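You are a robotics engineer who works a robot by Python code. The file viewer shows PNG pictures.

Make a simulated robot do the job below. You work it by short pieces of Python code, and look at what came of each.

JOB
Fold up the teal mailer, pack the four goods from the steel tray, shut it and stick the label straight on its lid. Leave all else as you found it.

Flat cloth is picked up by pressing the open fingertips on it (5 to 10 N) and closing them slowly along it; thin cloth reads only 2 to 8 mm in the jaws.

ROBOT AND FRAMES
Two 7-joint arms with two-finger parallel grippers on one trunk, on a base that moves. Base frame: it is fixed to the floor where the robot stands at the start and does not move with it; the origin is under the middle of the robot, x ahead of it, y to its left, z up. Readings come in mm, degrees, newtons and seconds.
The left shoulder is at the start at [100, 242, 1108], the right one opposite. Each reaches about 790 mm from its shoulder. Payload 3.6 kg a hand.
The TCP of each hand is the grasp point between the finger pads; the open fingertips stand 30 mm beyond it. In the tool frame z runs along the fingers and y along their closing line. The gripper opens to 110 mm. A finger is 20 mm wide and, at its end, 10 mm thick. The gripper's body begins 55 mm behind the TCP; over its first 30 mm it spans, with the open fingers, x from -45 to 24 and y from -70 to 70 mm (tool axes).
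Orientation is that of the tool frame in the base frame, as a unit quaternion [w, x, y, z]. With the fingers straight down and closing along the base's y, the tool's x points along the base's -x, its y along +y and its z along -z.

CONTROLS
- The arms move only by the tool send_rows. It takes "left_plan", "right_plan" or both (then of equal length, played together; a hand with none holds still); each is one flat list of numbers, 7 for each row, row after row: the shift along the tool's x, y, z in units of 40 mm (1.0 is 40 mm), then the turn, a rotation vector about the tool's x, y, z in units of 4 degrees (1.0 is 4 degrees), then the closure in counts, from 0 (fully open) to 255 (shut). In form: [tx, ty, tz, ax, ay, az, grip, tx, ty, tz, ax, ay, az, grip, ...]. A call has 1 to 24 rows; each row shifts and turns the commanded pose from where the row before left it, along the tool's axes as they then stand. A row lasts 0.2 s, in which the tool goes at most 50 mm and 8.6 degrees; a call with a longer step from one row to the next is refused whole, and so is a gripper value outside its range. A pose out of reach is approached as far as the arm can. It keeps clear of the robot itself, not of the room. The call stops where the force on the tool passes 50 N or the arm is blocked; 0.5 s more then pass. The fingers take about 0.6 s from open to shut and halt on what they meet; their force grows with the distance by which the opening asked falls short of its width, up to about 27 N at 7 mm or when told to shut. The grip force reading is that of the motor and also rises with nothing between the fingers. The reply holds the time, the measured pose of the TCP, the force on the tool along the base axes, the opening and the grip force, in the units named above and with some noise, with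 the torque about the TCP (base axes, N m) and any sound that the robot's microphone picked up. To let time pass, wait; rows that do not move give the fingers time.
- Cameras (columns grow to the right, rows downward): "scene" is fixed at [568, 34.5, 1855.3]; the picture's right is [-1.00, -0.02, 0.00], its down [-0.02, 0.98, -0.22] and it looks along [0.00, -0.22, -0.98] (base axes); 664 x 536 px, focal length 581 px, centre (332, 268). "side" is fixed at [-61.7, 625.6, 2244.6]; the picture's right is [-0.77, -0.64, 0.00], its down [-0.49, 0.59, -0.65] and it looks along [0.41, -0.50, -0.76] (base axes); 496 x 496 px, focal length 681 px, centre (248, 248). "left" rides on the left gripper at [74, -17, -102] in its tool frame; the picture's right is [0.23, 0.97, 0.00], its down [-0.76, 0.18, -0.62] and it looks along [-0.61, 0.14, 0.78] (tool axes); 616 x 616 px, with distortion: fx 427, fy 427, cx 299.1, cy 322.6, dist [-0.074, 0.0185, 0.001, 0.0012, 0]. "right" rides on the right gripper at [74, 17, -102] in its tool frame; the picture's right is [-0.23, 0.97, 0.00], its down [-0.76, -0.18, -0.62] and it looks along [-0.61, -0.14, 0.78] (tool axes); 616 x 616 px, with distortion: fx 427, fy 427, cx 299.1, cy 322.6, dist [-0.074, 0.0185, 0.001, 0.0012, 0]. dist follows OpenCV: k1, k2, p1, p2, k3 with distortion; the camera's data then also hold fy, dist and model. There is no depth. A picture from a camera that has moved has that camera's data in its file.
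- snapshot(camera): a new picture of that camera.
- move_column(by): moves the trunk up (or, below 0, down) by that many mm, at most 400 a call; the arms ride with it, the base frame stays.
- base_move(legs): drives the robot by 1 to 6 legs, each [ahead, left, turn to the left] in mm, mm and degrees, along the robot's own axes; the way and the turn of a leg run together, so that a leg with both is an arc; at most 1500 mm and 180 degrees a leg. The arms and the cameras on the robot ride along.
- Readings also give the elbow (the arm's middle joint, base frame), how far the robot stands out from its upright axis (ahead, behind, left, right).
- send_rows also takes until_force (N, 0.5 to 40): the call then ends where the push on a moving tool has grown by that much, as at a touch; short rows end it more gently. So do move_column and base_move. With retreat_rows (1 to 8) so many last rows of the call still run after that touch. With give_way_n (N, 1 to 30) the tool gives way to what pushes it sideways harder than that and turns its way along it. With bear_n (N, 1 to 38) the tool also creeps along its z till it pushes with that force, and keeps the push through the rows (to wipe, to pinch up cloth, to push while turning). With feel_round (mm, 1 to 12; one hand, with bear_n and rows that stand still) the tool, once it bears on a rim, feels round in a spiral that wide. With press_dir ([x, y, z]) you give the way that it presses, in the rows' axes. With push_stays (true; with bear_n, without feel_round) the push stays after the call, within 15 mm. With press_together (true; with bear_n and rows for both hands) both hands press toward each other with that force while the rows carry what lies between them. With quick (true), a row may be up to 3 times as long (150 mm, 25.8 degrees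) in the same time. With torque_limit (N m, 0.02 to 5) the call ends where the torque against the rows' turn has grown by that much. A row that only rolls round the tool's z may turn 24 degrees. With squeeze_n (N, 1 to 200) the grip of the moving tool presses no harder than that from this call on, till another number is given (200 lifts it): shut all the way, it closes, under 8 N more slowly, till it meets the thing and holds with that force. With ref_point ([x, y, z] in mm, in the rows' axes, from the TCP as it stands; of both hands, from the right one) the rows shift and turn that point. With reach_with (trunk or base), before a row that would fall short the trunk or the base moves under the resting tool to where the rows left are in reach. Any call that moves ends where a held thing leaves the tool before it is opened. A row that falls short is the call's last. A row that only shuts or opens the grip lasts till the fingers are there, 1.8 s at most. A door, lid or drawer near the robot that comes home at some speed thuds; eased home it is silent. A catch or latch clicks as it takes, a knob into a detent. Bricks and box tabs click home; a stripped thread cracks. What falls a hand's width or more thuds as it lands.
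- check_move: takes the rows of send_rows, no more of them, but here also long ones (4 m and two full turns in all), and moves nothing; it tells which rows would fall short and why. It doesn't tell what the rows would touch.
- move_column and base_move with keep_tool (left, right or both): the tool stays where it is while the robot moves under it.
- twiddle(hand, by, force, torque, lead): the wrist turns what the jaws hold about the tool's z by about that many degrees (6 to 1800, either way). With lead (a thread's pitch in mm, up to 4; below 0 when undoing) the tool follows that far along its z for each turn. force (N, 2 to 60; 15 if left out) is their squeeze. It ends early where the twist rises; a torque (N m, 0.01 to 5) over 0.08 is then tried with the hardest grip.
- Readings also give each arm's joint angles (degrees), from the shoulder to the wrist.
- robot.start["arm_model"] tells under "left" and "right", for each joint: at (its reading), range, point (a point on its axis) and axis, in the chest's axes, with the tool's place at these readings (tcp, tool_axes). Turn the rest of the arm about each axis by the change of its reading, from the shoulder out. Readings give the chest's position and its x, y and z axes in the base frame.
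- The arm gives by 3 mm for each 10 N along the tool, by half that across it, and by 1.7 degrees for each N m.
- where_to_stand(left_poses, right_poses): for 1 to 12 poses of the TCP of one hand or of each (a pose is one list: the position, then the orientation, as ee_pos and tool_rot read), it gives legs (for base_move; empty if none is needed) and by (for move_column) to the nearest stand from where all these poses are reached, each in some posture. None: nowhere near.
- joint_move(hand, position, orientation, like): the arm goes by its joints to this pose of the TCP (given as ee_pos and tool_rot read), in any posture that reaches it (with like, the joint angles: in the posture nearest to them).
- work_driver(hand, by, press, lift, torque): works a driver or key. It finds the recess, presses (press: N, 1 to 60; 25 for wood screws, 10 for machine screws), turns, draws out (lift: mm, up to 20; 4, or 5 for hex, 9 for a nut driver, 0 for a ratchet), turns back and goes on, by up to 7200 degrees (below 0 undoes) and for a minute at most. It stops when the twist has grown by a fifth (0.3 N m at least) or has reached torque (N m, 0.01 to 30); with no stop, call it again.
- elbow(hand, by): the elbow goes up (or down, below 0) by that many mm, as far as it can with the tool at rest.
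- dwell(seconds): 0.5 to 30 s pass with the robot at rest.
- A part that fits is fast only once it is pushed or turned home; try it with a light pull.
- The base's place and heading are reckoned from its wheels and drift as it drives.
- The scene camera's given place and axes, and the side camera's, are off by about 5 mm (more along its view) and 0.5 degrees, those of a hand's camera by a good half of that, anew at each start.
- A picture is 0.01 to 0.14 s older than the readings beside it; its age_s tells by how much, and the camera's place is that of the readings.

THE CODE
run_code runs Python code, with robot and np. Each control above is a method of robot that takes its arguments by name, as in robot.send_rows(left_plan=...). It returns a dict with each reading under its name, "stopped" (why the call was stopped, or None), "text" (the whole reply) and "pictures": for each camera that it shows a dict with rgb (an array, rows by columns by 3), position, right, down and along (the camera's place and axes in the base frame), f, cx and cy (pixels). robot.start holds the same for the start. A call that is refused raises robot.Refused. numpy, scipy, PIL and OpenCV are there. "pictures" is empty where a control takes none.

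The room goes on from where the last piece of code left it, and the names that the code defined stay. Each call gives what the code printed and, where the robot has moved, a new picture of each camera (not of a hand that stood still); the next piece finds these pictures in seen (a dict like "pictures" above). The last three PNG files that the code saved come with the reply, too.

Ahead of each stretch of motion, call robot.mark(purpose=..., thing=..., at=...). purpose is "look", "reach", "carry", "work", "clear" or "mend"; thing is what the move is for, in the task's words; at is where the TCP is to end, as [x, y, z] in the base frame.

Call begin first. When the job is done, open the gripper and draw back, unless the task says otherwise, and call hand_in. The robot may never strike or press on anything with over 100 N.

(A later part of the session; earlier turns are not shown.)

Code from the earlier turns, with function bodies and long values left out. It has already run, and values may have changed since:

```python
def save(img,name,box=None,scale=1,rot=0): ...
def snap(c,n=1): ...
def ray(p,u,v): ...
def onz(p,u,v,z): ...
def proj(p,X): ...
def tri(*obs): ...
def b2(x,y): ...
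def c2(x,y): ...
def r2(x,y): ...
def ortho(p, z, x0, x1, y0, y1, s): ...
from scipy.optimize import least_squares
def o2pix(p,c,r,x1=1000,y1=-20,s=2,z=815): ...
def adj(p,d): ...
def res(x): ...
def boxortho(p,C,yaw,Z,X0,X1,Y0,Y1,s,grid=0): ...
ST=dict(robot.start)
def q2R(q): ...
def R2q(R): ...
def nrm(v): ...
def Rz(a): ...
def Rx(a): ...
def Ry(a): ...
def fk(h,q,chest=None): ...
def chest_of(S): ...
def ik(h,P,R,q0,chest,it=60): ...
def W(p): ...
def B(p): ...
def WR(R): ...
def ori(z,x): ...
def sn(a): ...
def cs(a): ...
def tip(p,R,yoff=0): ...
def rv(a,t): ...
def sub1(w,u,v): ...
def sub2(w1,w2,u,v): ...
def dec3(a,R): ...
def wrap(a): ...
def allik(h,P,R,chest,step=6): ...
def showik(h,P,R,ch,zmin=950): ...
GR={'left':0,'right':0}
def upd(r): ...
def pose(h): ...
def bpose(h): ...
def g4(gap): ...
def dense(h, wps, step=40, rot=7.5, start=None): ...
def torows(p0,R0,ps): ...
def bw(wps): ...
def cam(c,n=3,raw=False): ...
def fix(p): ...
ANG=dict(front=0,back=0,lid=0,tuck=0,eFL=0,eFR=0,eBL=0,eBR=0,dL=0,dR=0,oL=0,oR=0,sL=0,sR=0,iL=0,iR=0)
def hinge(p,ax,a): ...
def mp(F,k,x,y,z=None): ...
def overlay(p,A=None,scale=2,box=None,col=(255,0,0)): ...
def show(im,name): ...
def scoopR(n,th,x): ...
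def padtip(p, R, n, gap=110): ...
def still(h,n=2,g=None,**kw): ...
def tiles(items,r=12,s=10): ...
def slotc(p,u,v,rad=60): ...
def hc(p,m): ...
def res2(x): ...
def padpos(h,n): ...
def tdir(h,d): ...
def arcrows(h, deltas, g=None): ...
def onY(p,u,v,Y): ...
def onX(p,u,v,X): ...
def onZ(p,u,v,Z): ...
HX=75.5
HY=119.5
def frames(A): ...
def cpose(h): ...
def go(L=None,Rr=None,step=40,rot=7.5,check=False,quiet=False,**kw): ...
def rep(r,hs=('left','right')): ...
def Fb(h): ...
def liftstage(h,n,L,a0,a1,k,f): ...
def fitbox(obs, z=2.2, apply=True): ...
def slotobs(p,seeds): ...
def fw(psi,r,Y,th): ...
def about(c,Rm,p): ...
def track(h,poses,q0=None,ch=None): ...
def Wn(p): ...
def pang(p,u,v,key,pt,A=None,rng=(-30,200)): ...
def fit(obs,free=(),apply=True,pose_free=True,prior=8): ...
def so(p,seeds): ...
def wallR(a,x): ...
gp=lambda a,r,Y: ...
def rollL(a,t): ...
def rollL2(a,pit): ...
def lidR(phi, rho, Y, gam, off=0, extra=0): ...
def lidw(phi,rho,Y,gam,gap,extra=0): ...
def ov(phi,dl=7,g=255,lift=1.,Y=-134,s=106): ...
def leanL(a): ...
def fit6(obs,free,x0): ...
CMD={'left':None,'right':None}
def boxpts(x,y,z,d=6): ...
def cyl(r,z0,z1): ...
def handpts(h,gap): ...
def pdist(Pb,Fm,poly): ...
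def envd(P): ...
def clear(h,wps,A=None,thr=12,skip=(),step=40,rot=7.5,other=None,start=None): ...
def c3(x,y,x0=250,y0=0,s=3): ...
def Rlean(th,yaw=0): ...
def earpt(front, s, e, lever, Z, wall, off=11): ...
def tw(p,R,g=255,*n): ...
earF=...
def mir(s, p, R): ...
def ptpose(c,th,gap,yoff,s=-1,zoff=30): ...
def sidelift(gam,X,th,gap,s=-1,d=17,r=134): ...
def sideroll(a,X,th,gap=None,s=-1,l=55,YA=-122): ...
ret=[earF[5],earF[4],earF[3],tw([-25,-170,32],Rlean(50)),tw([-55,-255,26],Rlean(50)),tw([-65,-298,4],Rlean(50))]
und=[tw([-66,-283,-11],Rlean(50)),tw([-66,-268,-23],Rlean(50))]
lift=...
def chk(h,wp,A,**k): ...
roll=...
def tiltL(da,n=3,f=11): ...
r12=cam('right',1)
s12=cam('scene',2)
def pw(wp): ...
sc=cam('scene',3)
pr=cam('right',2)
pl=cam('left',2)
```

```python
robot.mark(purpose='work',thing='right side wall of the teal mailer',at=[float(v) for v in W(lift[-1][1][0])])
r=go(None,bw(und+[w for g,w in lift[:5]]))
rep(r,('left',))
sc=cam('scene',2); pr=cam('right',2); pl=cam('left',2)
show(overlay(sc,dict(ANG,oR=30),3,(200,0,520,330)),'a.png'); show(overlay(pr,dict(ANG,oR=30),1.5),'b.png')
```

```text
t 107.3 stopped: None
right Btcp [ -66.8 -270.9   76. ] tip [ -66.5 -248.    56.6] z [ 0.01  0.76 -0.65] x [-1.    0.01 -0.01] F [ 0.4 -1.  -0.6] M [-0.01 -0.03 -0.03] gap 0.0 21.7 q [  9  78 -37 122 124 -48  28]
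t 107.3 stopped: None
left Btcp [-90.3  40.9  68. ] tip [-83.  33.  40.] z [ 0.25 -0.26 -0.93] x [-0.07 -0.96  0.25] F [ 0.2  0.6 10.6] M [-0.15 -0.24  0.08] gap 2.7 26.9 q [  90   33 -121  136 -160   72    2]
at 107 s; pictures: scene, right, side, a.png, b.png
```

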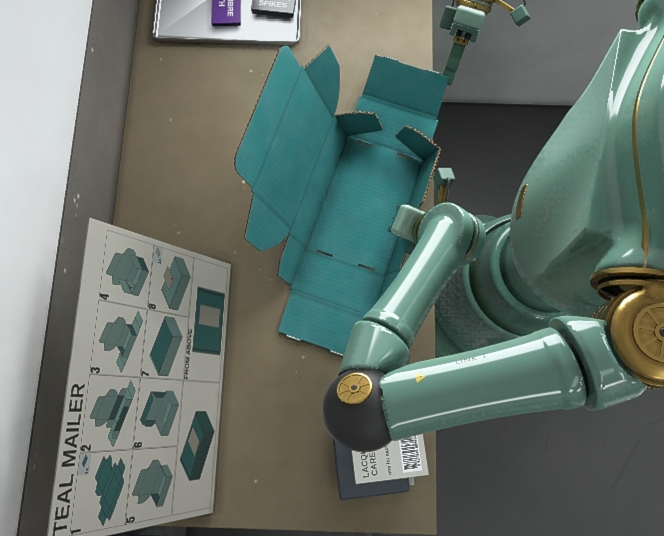

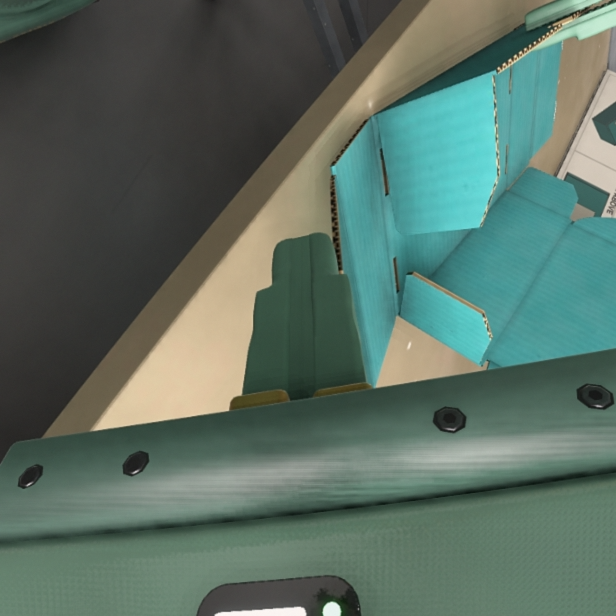

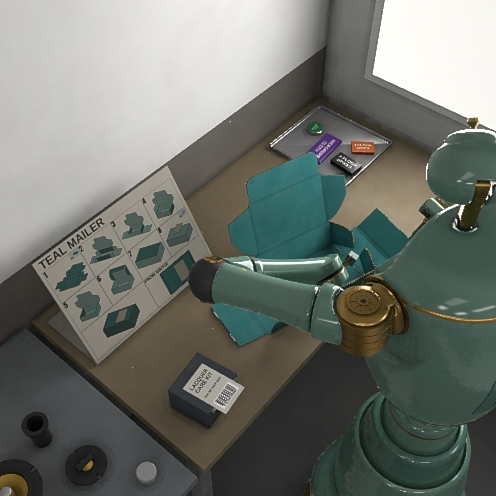

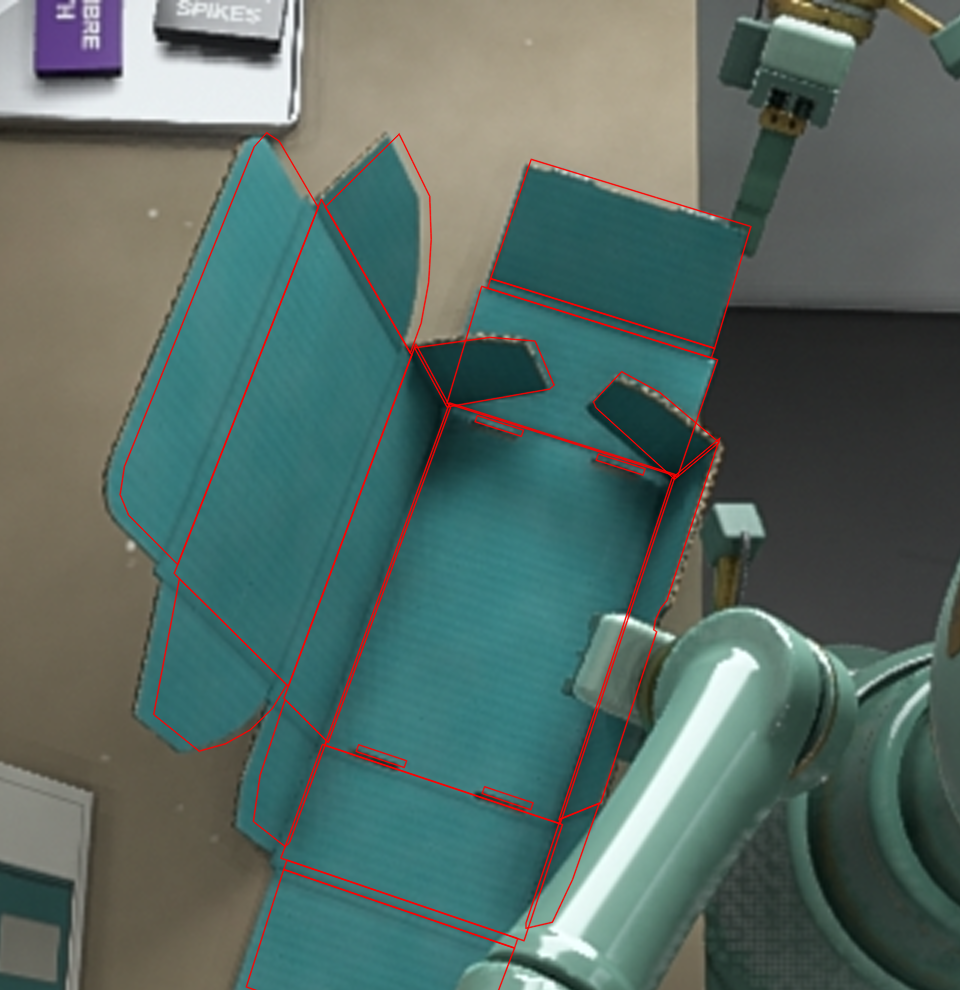

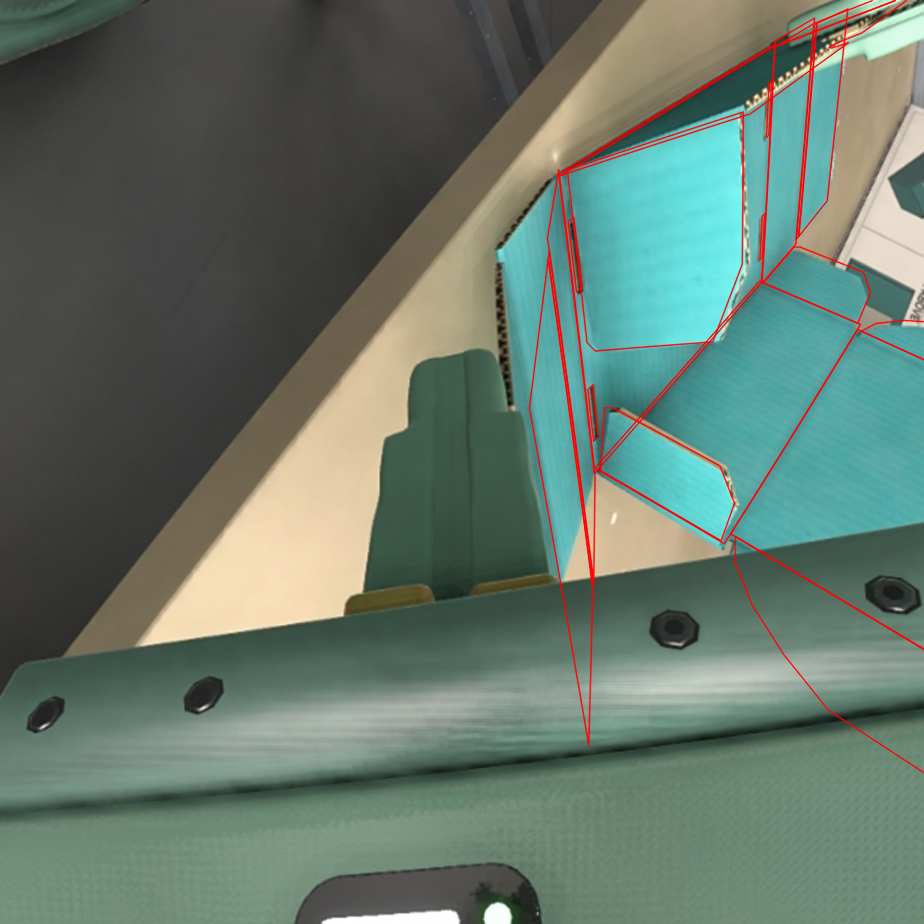

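```python
save(pr['rgb'],'a.png',box=(280,80,460,400),scale=4)
save(sc['rgb'],'b.png',box=(330,30,480,170),scale=7)
pl=cam('left',3); save(pl['rgb'],'c.png',scale=1.5)
```

```text
at 107 s; pictures: a.png, b.png, c.png
```

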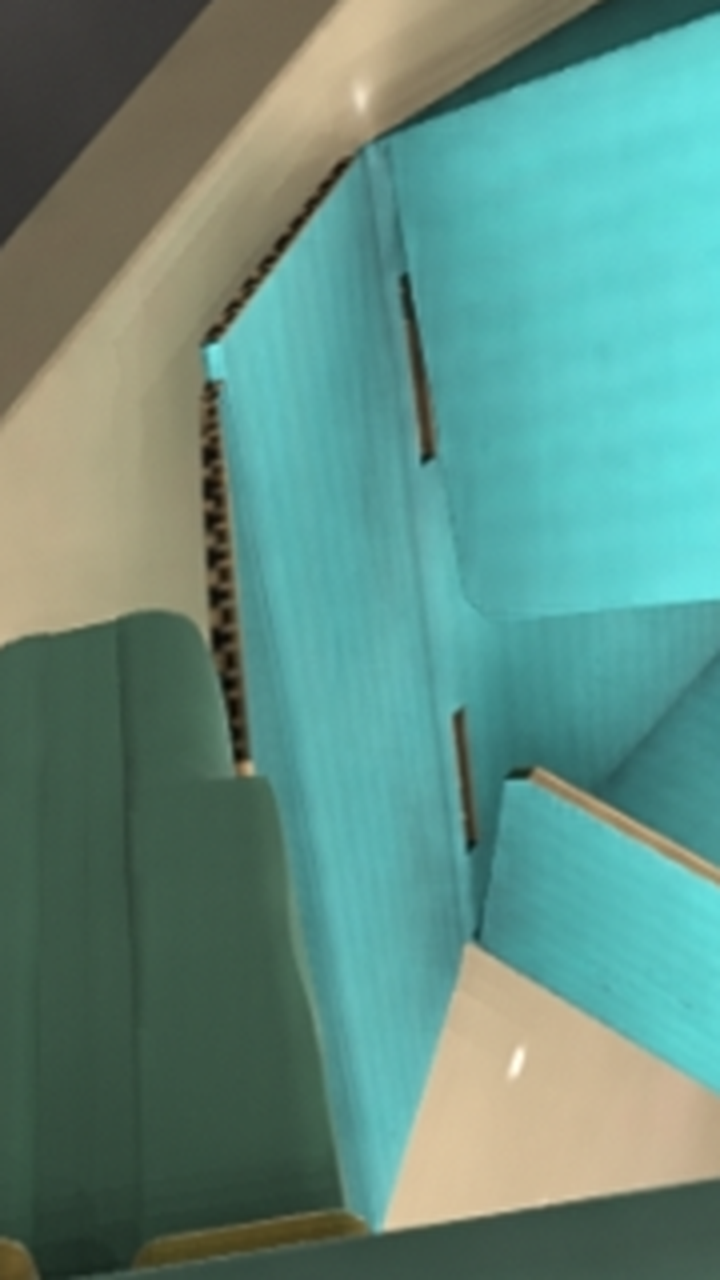

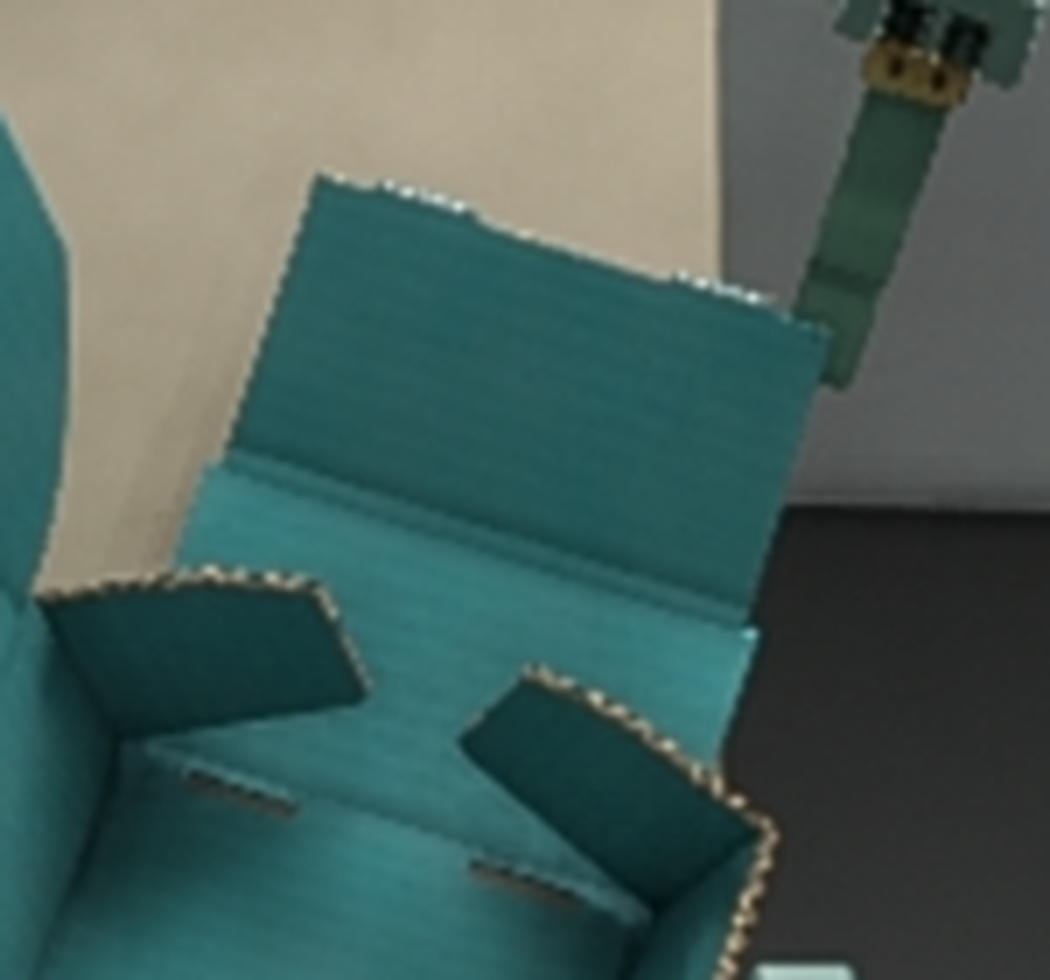

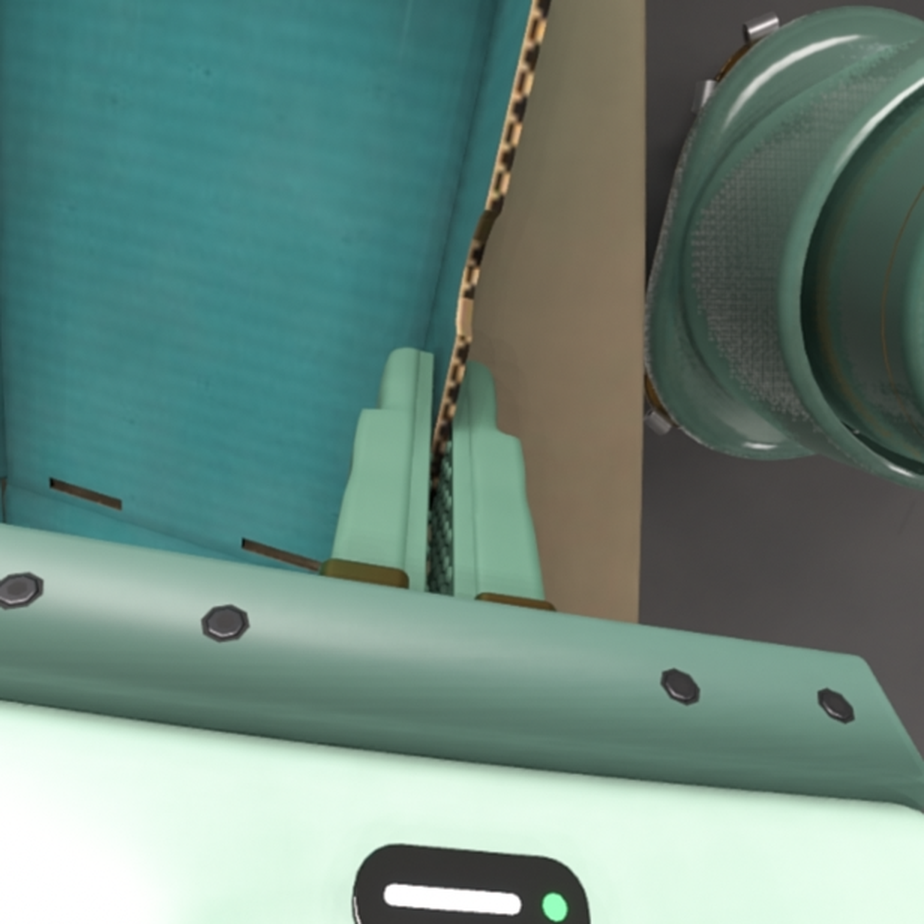

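```python
def cc(x,y,x0,y0,s): return (x0+(x+.5)/s-.5,y0+(y+.5)/s-.5)
def fitA(obs,free,tie=None,A0=None,apply=False):
    A0=dict(A0 or ANG)
    def mk(x):
        A=dict(A0,**{k:x[i] for i,k in enumerate(free)})
        if tie: 
            for a,b in tie.items(): A[a]=A[b]
        return A
    def rs(x):
        F=frames(mk(x)); return np.concatenate([proj(o[0],W(mp(F,o[3],*o[4:])))[0]-[o[1],o[2]] for o in obs])
    f=least_squares(rs,[A0[k]+1. for k in free]); A=mk(f.x)
    print({k:round(float(A[k]),1) for k in free},'res',f.fun.round(1))
    if apply: ANG.update(A)
    return A
obs=[(pr,*cc(222,345,280,80,4),'oR',-77,-194.3),(pr,*cc(378,1232,280,80,4),'oR',77,-194.3),
(sc,*cc(205,468,330,30,7),'oR',77,-194.3),(sc,*cc(757,630,330,30,7),'oR',-77,-194.3),(sc,*cc(318,177,330,30,7),'iR',70,-274),(sc,*cc(828,330,330,30,7),'iR',-70,-274),(pr,*cc(250,765,280,80,4),'iR',-71,-250)]
A=fitA(obs[:6],['oR','sR'],{'iR':'sR'},dict(ANG,oR=15,sR=15,iR=15))
show(overlay(pr,A,3,(250,60,500,420)),'a.png')
F=frames(A); print(mp(F,'oR',0,-194.3,0),mp(F,'iR',0,-274,0),mp(F,'iR',0,-200.3,0))
```

```text
{'oR': 19.4, 'sR': 13.3} res [-0.7 -3.8  0.4 -0.1  1.9 -0.9  0.7  0.2  0.5  0.   1.2  0.7]
[   0.   -190.2    24.92] [   0.   -246.63   81.31] [   0.   -195.45   28.28]
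at 107 s; pictures: a.png
```

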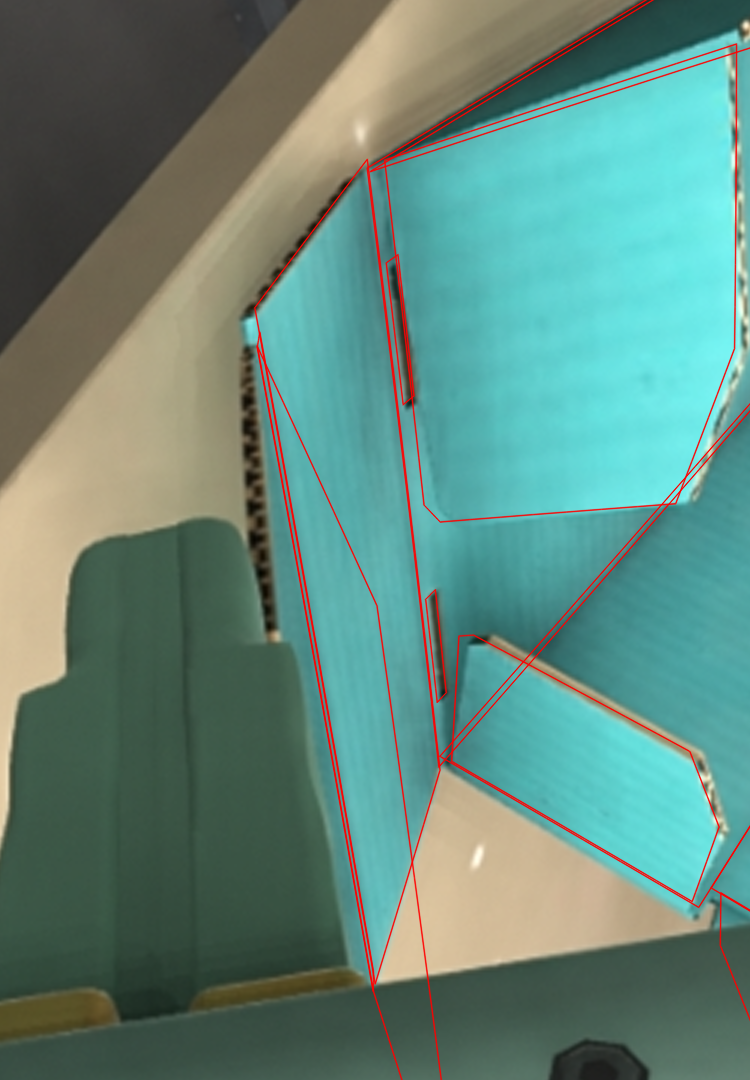

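```python
l2=[sidelift(40,-62,50,0,r=140),sidelift(50,-50,50,8,r=136),sidelift(60,-38,50,24),sidelift(70,-24,50,40)]
r=go(None,bw(l2))
rep(r,('left',))
sc=cam('scene',2); pr=cam('right',2)
A=dict(ANG,oR=64,sR=6,iR=6,eFR=80,eBR=80)
show(overlay(sc,A,5,(300,20,480,200)),'a.png'); show(overlay(pr,A,1.5),'b.png')
```

```text
t 108.7 stopped: None
right Btcp [ -22.7 -207.6  122.1] tip [ -22.7 -184.6  102.8] z [ 0.    0.77 -0.64] x [-1.  0.  0.] F [-1.  -0.2  0.1] M [-0.03 -0.01  0.02] gap 39.8 0.1 q [ 27  65 -40 124 114 -61  54]
t 108.7 stopped: None
left Btcp [-90.3  40.9  68. ] tip [-82.9  33.   40. ] z [ 0.25 -0.26 -0.93] x [-0.07 -0.96  0.25] F [ 0.1  0.  10.5] M [-0.12 -0.23  0.09] gap 2.7 27.1 q [  90   33 -121  136 -160   72    2]
at 109 s; pictures: scene, right, side, a.png, b.png
```

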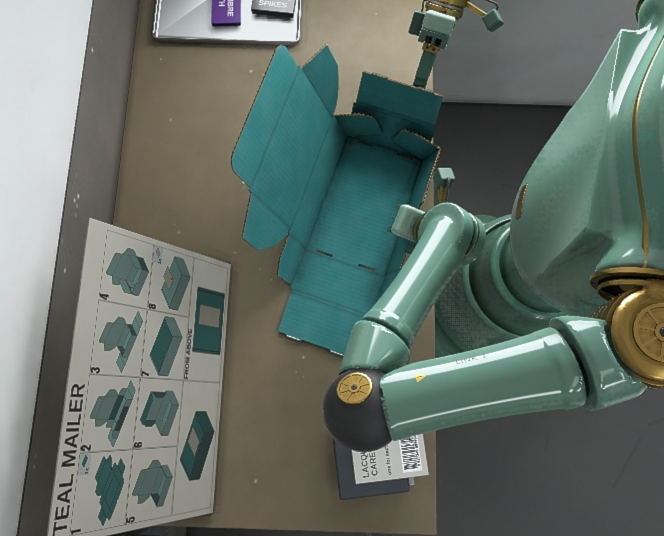

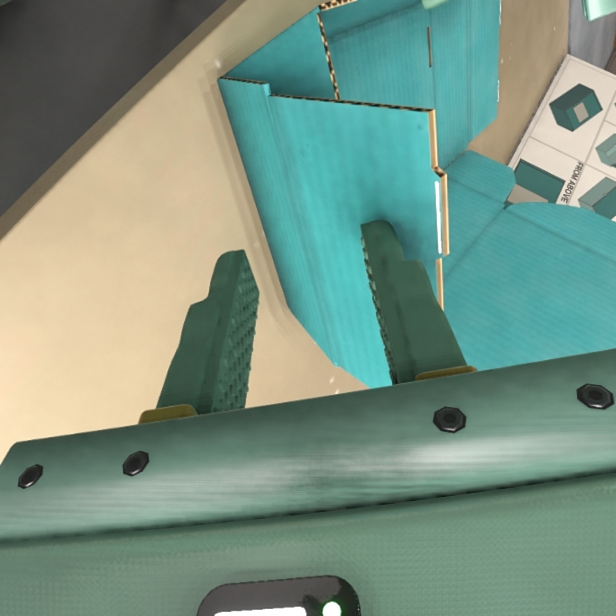

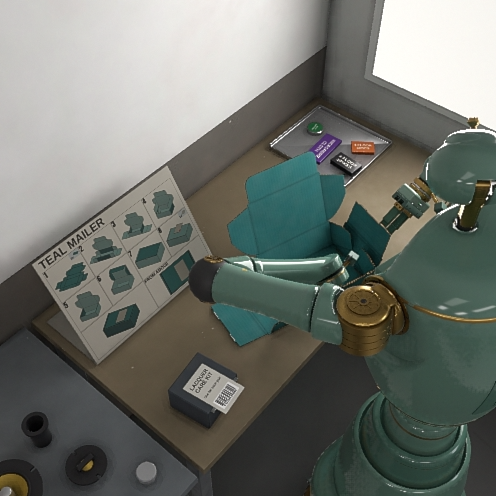

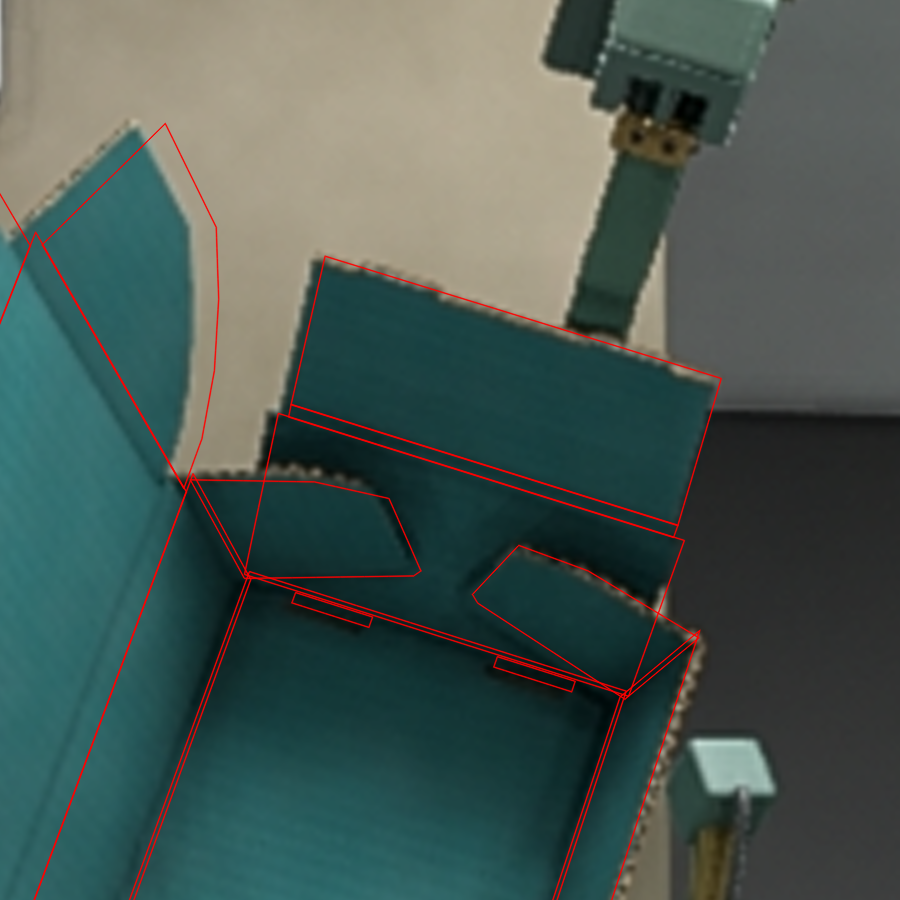

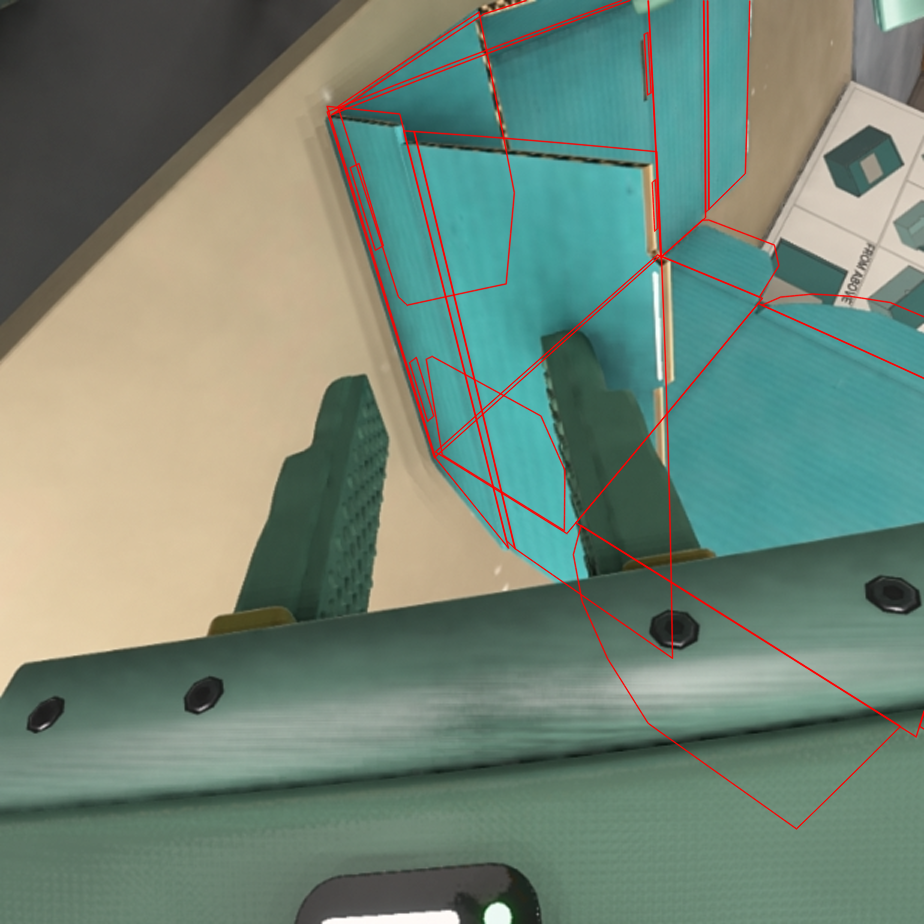

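```python
r=go(None,bw([sidelift(80,-12,50,54),sidelift(89,-6,50,62)]))
robot.mark(purpose='work',thing='front wall of the teal mailer',at=[float(v) for v in W(about([-HX,0,.5],Ry(12.5),bpose('left')[0]))])
r=tiltL(12.5)
rep(r,('right',))
sc=cam('scene',2); pr=cam('right',2); pl=cam('left',2)
A=dict(ANG,front=88.5,back=67,oR=83,sR=6,iR=6,eFR=88,eBR=88)
show(overlay(sc,A,5,(300,20,480,200)),'a.png'); show(overlay(pr,A,1.5),'b.png'); show(overlay(pl,A,1.5),'c.png')
```

```text
t 109.5 stopped: None
right Btcp [  -5.2 -171.9  121.8] tip [  -5.2 -149.   102.5] z [ 0.    0.77 -0.64] x [-1.  0. -0.] F [ 0.2 -0.4 -0.1] M [ 0.02  0.01 -0.02] gap 62.2 0.1 q [ 33  57 -44 121 109 -65  62]
t 110.5 stopped: None
left Btcp [-77.3  42.7  70.1] tip [-76.1  34.9  41.2] z [ 0.04 -0.26 -0.96] x [-0.02 -0.97  0.26] F [ 1.1  1.  16.6] M [ 0.01 -0.16  0.09] gap 2.7 27.5 q [  93   34 -117  127 -133   64  -12]
t 110.5 stopped: None
right Btcp [  -5.2 -172.2  121.9] tip [  -5.2 -149.2  102.6] z [ 0.    0.77 -0.64] x [-1.  0.  0.] F [ 0.5 -1.3 -0.8] M [0.02 0.02 0.  ] gap 62.2 0.0 q [ 33  57 -44 121 109 -65  62]
at 111 s; pictures: scene, right, left, side, a.png, b.png, c.png
```

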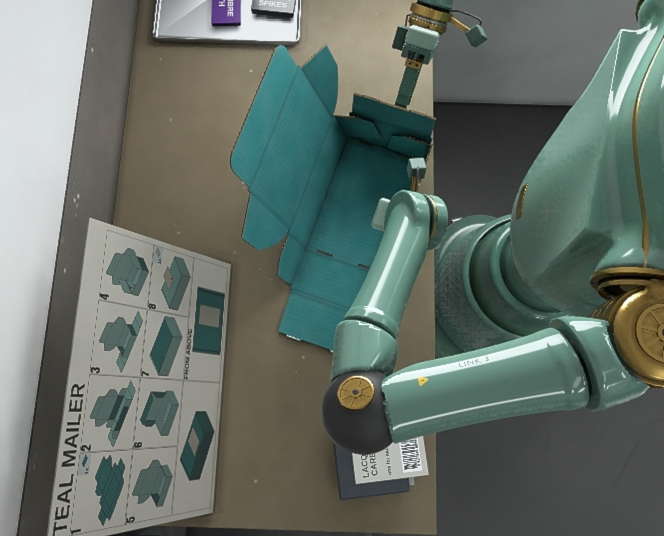

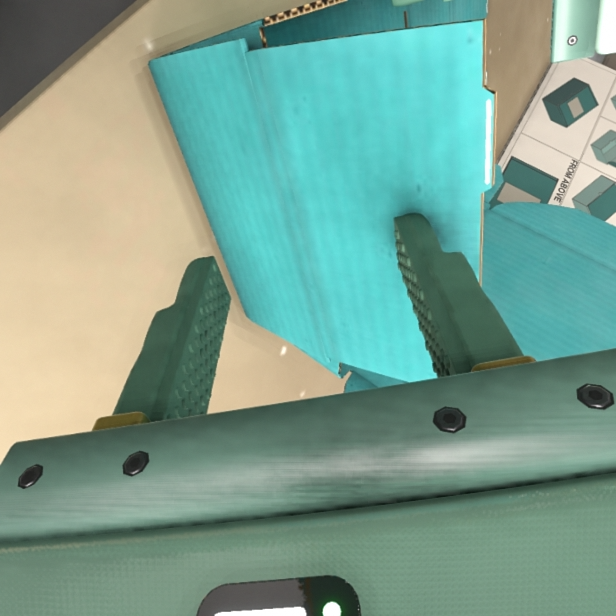

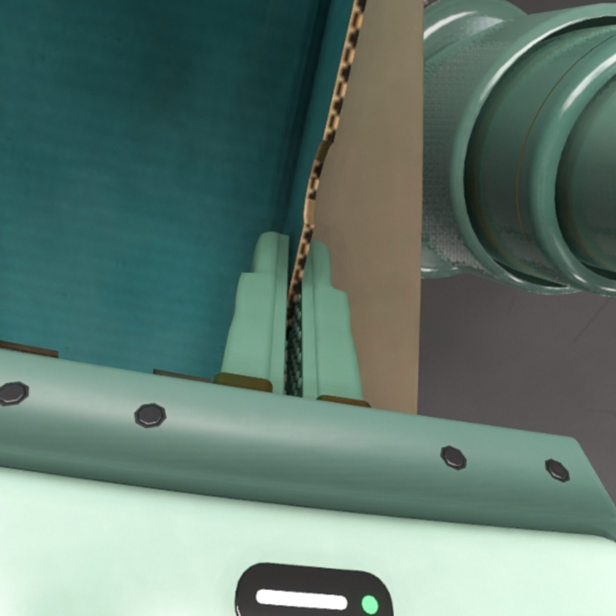

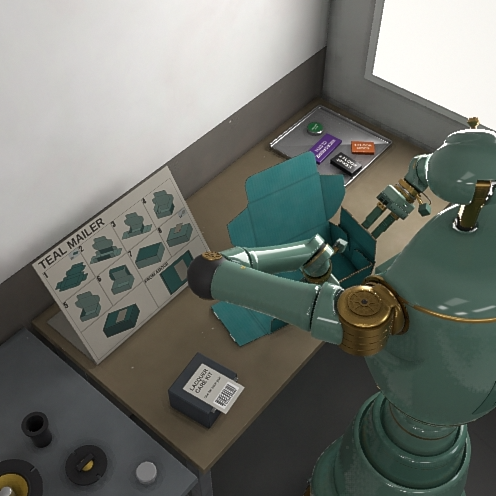

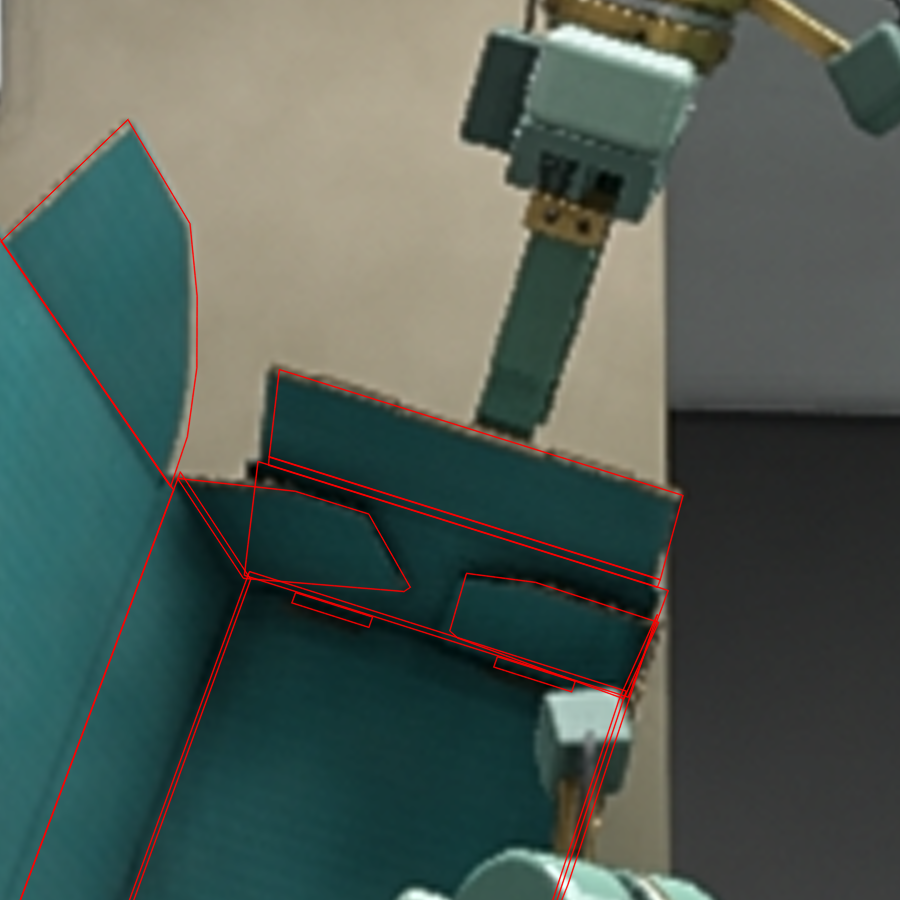

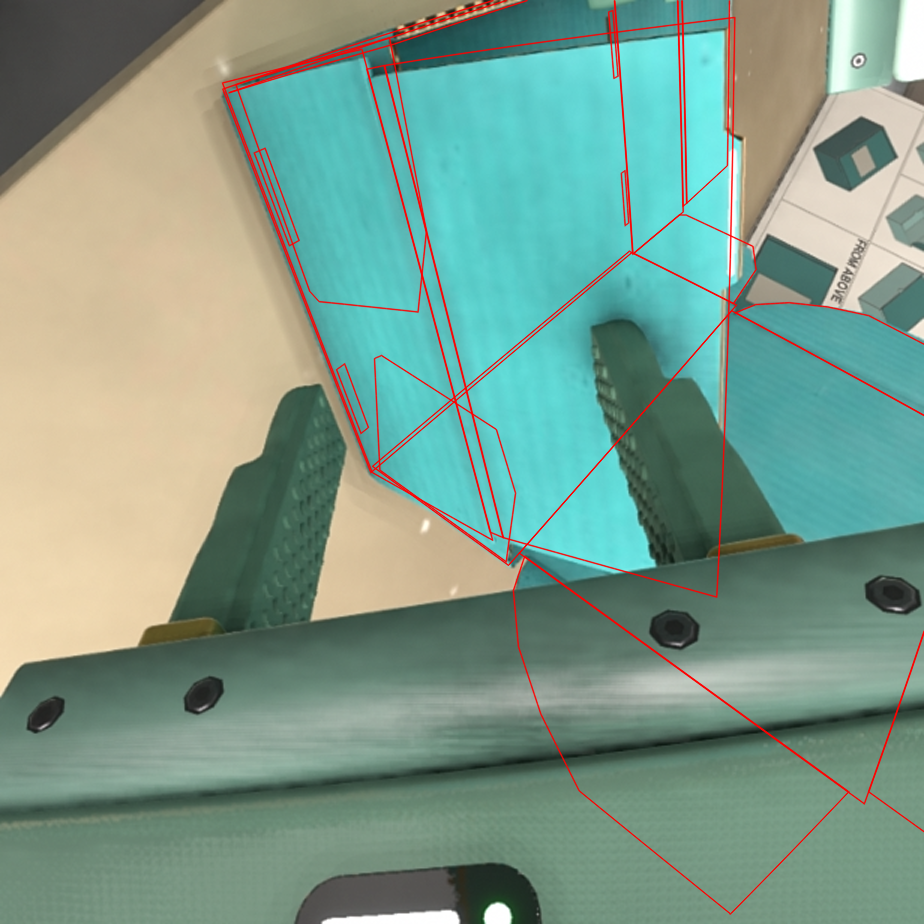

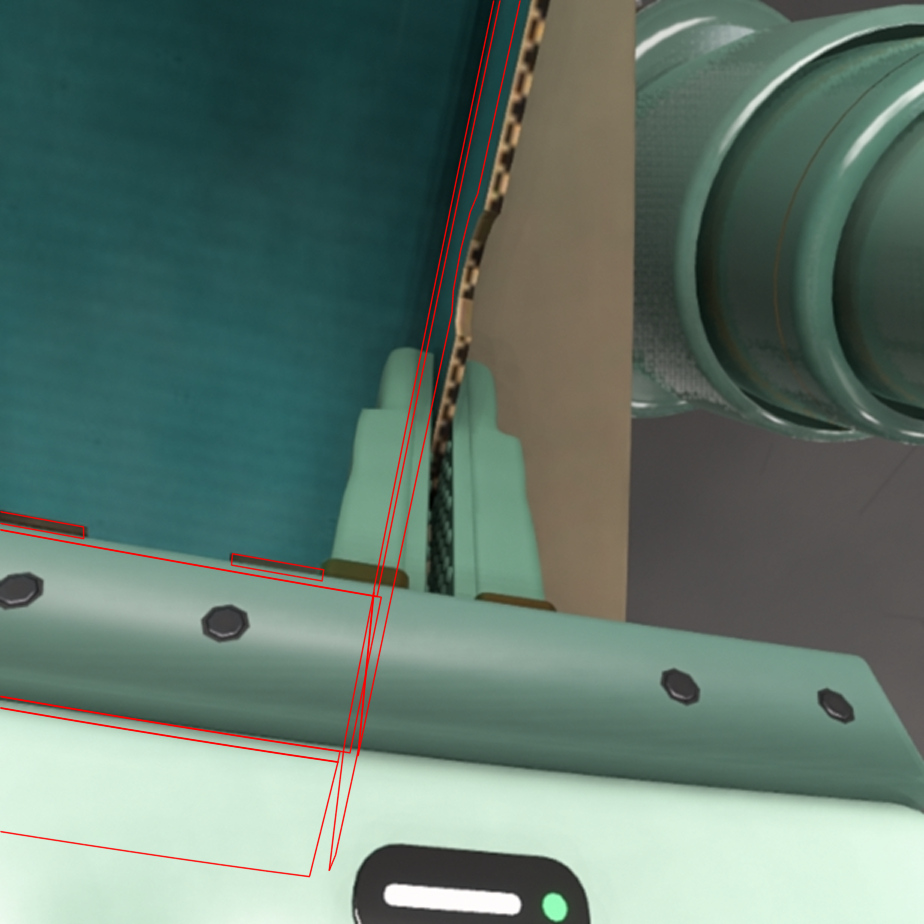

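```python
ANG.update(A)
robot.mark(purpose='work',thing='right side wall of the teal mailer',at=[float(v) for v in W(roll[-1][1][0])])
r=go(None,bw([w for a,w in roll[:4]]))
rep(r,('left',))
sc=cam('scene',2); pr=cam('right',2)
A=dict(ANG,oR=90,sR=34,iR=34,eFR=90,eBR=92)
show(overlay(sc,A,5,(300,20,480,200)),'a.png'); show(overlay(pr,A,1.5),'b.png')
```

```text
t 111.8 stopped: None
right Btcp [  -2.1 -114.6  110.1] tip [ -1.9 -99.7  84.1] z [ 0.01  0.5  -0.87] x [-1.    0.01 -0.  ] F [-0.6 -3.9  2.7] M [ 0.13  0.01 -0.04] gap 72.3 0.1 q [ 51  42 -61 121  94 -87  97]
t 111.8 stopped: None
left Btcp [-76.9  42.8  70.1] tip [-75.7  34.9  41.2] z [ 0.04 -0.26 -0.96] x [-0.02 -0.97  0.26] F [ 0.5  2.3 10.6] M [ 0.02 -0.22  0.11] gap 2.7 26.8 q [  93   34 -117  127 -133   64  -12]
at 112 s; pictures: scene, right, side, a.png, b.png
```

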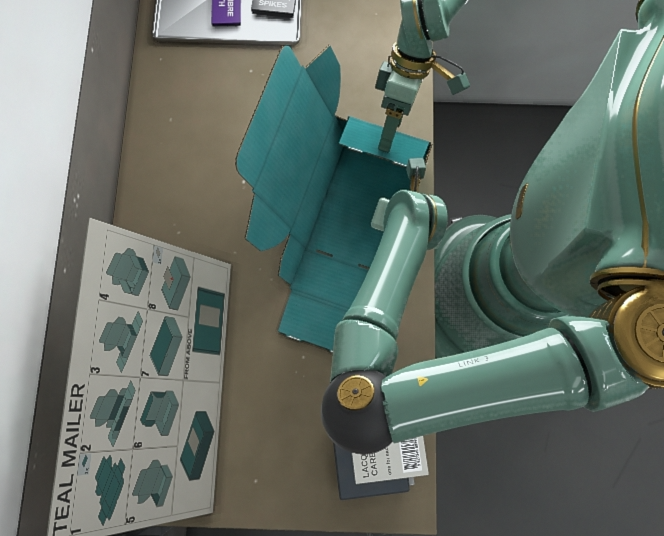

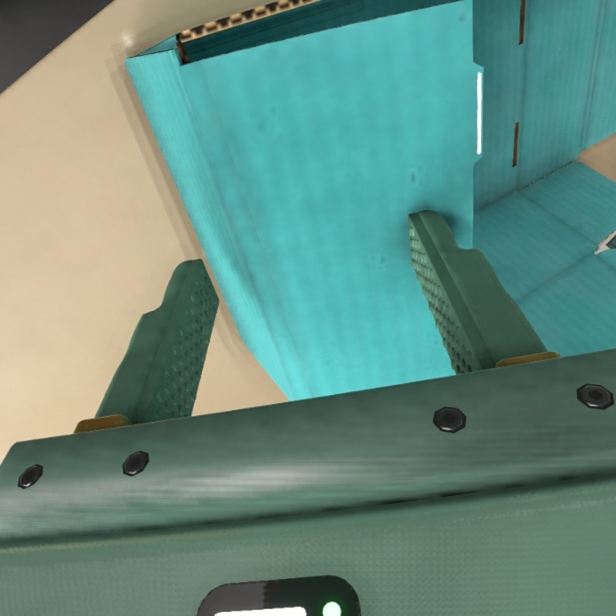

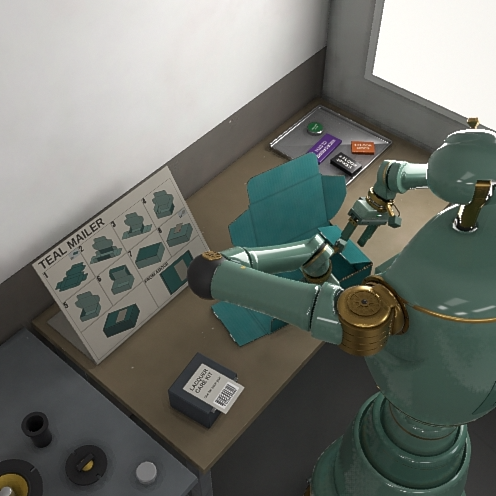

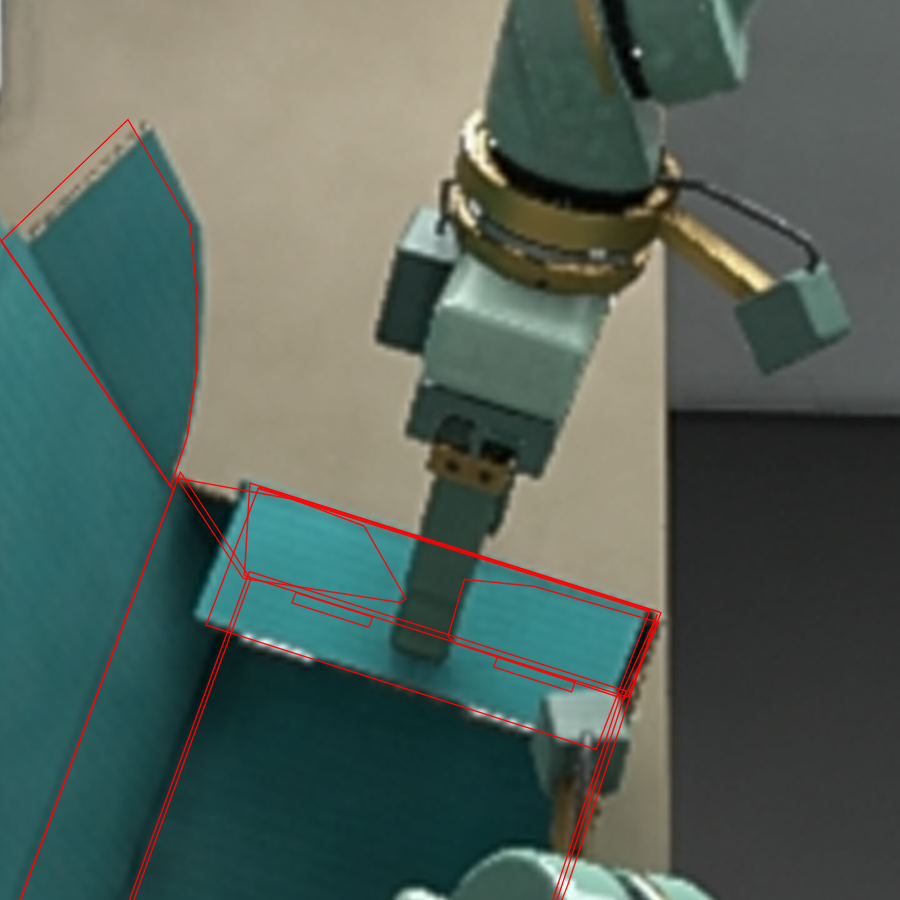

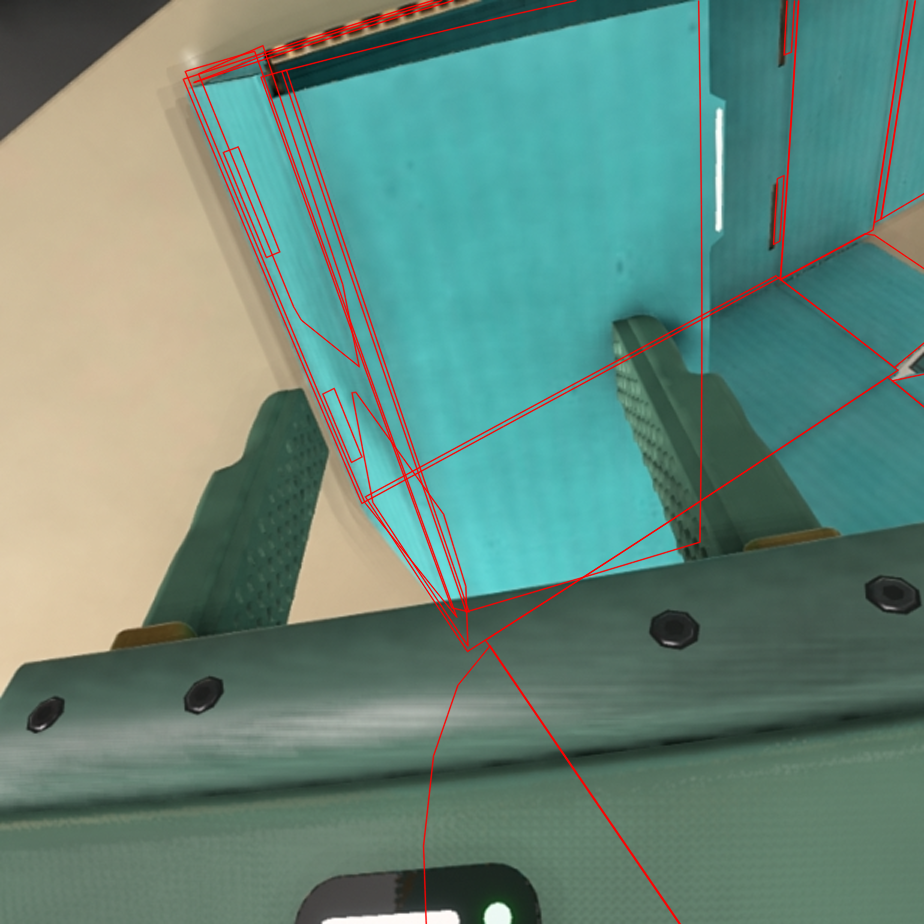

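```python
r=go(None,bw([w for a,w in roll[4:7]]))
rep(r,('left',))
sc=cam('scene',2); pr=cam('right',2)
A=dict(ANG,oR=90,sR=65,iR=65,eFR=90,eBR=90,back=80)
show(overlay(sc,A,5,(280,20,480,200)),'a.png'); show(overlay(pr,A,1.5),'b.png')
```

```text
t 113.3 stopped: stopped in row 6 (right hand): the force on the tool passed its limit at 54 N (the readings are from after the stop); the commanded pose is now the measured one
right Btcp [  2.  -97.8 107.6] tip [  2.9 -88.8  79. ] z [ 0.03  0.3  -0.95] x [-1.    0.02 -0.02] F [ 1.5 -5.4  7.6] M [0.16 0.06 0.02] gap 58.7 0.1 q [  61   35  -70  118   96 -101  112]
  > stops so far: 1, the hardest at 54 N
t 113.3 stopped: stopped in row 6 (right hand): the force on the tool passed its limit at 54 N (the readings are from after the stop); the commanded pose is now the measured one
left Btcp [-75.6  43.2  69.8] tip [-73.5  35.5  40.9] z [ 0.07 -0.26 -0.96] x [-0.02 -0.97  0.26] F [-0.2  2.5  4. ] M [ 0.28 -0.42  0.18] gap 2.8 26.9 q [  93   34 -117  128 -136   65  -10]
  > stops so far: 1, the hardest at 54 N
at 114 s; hardest force stop 54 N; pictures: scene, right, side, a.png, b.png
```

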